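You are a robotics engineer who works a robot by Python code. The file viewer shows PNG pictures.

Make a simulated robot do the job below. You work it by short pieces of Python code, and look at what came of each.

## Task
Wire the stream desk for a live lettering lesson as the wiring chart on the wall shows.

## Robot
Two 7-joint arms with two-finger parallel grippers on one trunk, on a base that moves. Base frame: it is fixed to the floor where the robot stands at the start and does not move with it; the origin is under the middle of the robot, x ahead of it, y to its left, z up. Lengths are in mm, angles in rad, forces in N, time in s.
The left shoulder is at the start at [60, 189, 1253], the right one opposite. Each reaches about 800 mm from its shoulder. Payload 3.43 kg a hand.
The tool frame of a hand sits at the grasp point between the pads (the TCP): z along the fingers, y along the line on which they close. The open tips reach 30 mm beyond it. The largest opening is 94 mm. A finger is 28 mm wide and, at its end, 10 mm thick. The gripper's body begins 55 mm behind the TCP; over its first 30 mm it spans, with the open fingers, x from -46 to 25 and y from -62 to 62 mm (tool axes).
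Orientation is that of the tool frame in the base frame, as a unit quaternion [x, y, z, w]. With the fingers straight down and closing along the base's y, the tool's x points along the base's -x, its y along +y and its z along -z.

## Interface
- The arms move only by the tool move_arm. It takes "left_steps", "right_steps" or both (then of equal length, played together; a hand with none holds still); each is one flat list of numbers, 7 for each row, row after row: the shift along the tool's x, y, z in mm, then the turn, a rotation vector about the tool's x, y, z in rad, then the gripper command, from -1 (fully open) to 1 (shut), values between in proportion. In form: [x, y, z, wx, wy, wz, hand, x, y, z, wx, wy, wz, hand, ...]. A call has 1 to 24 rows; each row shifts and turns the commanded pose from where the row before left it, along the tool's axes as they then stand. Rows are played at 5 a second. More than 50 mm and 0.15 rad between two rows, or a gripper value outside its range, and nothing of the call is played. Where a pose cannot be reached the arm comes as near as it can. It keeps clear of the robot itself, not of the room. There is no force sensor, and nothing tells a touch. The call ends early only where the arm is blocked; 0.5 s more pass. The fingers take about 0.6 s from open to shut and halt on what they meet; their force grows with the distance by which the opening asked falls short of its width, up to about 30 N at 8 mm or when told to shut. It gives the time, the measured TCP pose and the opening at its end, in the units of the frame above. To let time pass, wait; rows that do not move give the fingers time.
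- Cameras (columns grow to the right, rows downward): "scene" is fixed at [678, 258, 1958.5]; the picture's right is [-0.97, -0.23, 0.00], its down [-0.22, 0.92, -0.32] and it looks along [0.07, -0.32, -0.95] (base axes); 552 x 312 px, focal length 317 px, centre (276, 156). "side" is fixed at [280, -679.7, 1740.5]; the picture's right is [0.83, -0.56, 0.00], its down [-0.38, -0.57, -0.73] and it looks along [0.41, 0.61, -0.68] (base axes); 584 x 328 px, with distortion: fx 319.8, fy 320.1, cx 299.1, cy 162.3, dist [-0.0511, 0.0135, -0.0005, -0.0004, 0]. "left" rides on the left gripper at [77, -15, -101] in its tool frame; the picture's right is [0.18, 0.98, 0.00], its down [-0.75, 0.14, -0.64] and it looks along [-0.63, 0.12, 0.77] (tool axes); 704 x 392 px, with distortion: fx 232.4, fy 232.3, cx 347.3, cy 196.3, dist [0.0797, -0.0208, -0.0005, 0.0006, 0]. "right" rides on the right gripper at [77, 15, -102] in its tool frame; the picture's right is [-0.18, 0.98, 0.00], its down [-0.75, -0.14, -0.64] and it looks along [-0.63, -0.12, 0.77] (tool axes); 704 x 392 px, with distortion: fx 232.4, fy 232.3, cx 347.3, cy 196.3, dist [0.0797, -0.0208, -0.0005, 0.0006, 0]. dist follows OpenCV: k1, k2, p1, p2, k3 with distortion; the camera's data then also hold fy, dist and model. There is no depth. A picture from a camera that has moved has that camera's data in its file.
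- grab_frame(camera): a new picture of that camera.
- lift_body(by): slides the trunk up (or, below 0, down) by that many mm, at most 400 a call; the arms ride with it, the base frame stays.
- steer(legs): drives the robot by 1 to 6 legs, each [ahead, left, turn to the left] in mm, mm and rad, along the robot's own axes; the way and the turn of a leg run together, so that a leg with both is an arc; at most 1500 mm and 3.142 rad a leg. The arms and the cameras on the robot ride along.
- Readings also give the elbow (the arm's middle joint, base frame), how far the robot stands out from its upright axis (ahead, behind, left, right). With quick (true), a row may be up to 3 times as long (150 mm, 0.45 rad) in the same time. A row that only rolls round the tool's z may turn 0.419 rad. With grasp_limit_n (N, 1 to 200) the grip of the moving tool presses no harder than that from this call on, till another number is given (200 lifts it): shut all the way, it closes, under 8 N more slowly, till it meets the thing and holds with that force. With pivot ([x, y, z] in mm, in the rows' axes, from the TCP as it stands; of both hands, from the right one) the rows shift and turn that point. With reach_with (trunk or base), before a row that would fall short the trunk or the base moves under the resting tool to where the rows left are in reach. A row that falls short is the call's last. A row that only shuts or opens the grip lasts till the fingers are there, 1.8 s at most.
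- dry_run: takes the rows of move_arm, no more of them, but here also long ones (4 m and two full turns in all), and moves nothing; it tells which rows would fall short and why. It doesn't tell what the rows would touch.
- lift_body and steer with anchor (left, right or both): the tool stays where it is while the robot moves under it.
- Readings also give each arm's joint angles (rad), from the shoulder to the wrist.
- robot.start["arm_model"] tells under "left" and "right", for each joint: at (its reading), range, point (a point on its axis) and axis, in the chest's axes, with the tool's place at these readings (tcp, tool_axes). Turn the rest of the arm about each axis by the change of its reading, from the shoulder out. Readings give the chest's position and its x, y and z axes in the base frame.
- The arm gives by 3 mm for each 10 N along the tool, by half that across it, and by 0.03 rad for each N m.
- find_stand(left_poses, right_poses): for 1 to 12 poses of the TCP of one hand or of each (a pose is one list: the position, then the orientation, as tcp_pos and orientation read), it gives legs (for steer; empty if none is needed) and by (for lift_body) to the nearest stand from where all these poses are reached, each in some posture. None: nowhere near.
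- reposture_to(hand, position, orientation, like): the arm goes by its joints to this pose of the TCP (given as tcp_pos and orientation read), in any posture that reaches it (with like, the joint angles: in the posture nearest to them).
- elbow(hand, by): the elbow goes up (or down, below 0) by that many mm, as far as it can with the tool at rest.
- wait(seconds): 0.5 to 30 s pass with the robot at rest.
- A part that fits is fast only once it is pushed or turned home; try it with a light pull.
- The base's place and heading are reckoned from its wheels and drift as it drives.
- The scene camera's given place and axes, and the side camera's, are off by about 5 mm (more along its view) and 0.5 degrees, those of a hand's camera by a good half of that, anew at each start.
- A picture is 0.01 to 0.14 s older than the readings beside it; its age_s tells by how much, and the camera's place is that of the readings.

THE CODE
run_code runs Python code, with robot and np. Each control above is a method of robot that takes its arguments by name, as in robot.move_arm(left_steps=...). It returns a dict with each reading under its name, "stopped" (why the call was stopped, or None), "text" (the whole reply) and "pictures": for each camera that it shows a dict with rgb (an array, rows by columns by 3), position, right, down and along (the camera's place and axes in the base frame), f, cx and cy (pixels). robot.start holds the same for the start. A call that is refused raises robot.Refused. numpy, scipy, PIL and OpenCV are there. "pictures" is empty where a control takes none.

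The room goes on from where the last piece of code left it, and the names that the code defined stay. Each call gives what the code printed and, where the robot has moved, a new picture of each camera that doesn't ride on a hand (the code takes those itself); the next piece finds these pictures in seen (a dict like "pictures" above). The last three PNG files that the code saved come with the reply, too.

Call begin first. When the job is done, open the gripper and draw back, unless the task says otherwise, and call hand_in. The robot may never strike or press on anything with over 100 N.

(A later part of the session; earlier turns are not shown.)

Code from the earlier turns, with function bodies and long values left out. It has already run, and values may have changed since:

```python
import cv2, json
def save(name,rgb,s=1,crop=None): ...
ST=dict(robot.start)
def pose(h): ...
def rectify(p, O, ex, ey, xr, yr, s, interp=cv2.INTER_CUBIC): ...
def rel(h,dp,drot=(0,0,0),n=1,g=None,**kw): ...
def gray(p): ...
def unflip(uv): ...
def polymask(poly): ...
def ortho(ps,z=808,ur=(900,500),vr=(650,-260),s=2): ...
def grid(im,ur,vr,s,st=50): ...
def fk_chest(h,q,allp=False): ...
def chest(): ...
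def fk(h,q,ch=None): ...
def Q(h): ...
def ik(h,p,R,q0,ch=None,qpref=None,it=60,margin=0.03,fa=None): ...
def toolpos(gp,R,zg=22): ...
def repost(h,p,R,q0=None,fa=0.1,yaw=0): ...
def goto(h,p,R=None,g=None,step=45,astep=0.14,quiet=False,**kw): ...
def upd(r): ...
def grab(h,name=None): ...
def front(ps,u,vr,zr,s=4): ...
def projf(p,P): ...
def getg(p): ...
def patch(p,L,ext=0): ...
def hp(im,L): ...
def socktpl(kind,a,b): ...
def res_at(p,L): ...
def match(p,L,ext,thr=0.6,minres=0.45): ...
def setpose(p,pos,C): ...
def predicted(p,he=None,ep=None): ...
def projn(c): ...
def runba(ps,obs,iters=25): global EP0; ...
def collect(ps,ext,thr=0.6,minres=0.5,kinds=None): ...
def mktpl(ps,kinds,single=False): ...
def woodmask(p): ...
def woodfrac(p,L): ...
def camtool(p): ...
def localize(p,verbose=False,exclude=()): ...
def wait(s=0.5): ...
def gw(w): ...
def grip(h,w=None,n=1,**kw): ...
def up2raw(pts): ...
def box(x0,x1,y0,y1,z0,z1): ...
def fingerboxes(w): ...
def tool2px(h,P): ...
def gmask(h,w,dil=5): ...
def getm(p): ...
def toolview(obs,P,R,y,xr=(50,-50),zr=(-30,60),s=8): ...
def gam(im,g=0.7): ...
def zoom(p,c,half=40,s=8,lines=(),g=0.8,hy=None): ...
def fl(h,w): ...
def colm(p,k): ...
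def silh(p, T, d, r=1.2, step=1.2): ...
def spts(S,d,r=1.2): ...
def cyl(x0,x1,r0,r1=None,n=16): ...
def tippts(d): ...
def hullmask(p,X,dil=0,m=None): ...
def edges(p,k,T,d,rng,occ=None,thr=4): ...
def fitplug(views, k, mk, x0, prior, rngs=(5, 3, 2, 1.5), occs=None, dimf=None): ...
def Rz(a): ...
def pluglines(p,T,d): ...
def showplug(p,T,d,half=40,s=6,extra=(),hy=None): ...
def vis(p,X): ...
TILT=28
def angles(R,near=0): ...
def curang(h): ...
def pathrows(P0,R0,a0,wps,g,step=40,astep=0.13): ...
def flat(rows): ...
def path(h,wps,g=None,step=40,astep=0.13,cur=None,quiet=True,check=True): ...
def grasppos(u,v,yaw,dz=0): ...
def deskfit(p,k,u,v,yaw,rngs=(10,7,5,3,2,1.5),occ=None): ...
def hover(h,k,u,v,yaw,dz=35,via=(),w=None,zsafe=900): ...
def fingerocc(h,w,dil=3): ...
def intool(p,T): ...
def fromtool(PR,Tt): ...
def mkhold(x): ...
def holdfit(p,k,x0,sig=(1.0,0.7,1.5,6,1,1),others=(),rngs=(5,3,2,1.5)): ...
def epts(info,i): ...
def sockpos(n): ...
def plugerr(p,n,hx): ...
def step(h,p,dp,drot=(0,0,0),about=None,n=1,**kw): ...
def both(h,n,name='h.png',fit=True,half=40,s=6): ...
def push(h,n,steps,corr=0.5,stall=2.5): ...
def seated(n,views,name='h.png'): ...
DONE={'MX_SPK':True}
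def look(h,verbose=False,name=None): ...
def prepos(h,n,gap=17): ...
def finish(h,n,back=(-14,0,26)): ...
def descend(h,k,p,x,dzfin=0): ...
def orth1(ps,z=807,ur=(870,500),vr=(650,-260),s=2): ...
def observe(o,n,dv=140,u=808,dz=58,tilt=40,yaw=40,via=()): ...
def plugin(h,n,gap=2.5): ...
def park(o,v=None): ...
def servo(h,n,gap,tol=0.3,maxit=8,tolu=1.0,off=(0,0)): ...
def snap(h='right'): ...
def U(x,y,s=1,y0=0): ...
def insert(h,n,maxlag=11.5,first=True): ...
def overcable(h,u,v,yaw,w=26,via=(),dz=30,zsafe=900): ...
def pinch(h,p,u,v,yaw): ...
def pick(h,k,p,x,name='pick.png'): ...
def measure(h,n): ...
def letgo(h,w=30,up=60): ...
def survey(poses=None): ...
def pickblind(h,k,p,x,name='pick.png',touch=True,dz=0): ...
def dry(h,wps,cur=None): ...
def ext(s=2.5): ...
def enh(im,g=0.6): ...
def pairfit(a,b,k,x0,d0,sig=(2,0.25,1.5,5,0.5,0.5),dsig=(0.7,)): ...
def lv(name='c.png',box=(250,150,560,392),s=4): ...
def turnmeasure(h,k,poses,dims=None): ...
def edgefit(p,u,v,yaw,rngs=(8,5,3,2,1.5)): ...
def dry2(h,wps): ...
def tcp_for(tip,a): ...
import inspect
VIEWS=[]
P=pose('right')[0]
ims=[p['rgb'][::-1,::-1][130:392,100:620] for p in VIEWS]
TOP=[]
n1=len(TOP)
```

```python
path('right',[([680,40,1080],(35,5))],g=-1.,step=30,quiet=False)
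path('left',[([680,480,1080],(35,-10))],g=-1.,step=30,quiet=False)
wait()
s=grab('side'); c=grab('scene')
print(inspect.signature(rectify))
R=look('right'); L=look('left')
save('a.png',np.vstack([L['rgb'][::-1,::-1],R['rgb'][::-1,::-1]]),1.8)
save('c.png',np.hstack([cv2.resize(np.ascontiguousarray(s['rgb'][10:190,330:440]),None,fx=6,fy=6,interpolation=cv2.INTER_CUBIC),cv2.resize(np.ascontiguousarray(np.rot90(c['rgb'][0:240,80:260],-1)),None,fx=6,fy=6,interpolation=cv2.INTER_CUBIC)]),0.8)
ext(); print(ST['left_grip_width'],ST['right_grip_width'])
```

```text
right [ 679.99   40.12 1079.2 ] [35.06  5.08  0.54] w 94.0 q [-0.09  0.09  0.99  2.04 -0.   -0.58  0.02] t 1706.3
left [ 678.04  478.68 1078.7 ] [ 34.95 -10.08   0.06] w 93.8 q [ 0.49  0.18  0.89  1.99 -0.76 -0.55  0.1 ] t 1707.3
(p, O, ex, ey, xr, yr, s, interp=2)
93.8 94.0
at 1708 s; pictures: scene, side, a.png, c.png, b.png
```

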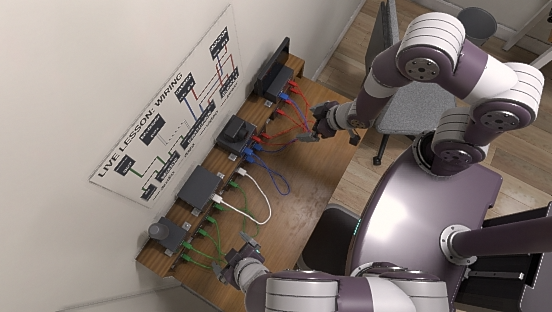

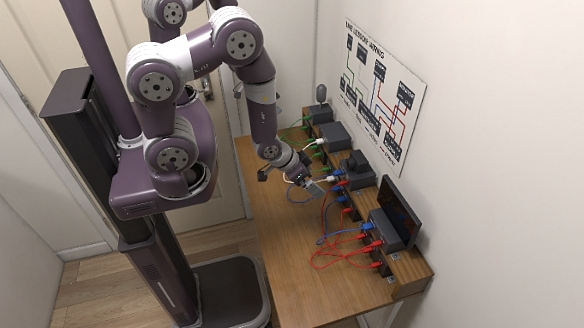

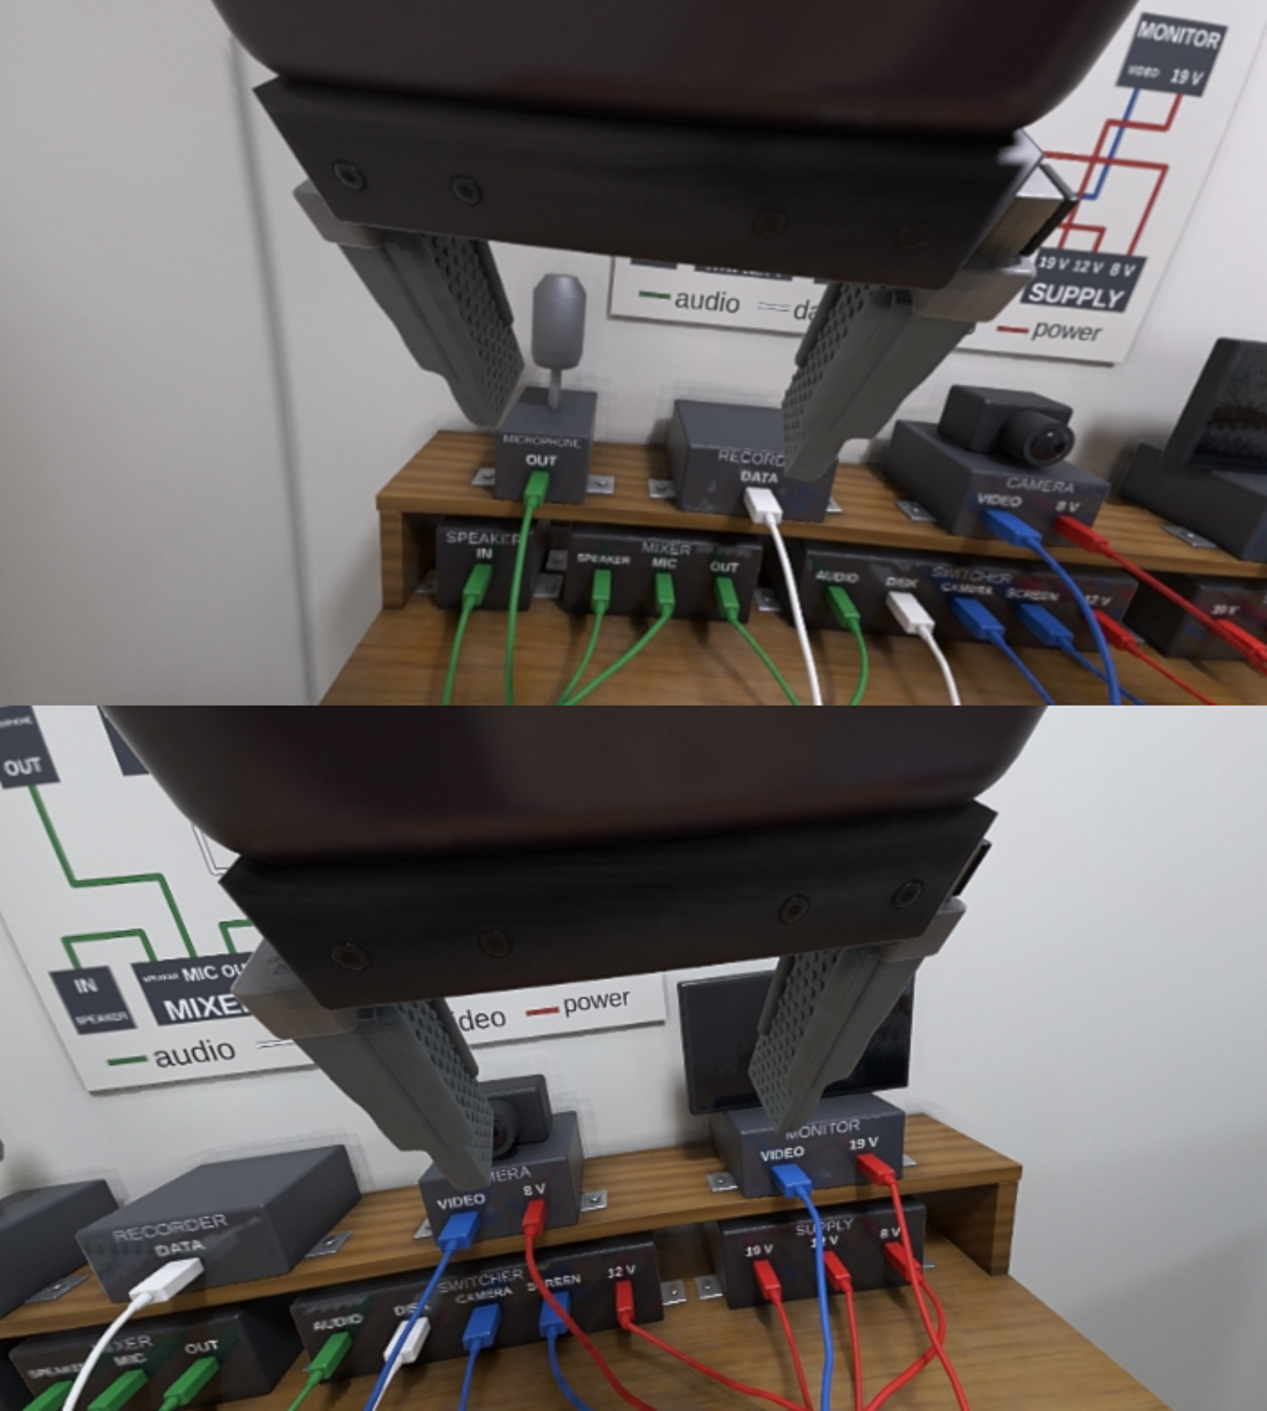

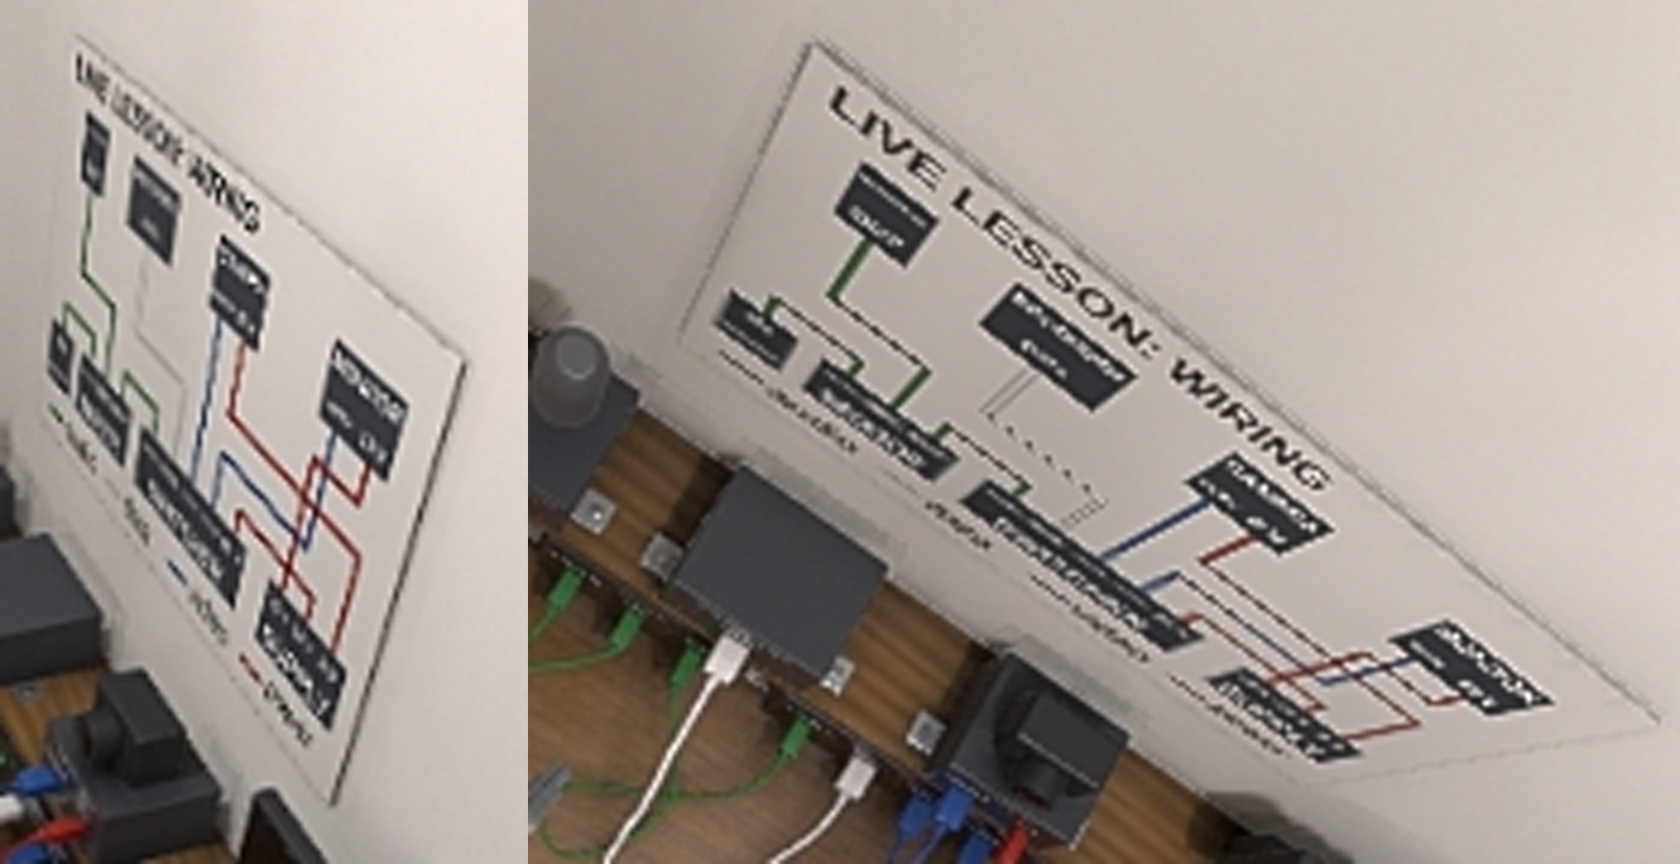

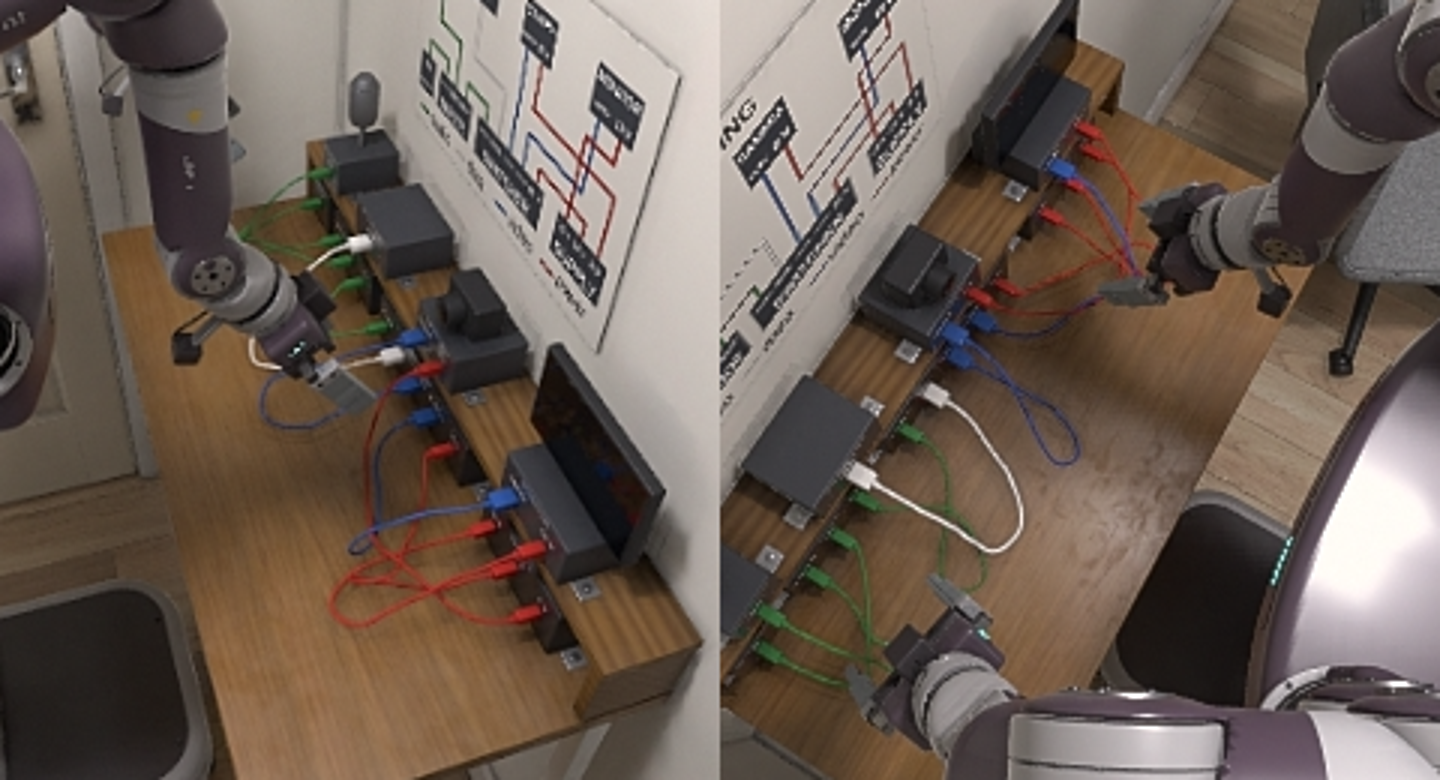

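Request:
hand_in()

```text
Handed in.
```

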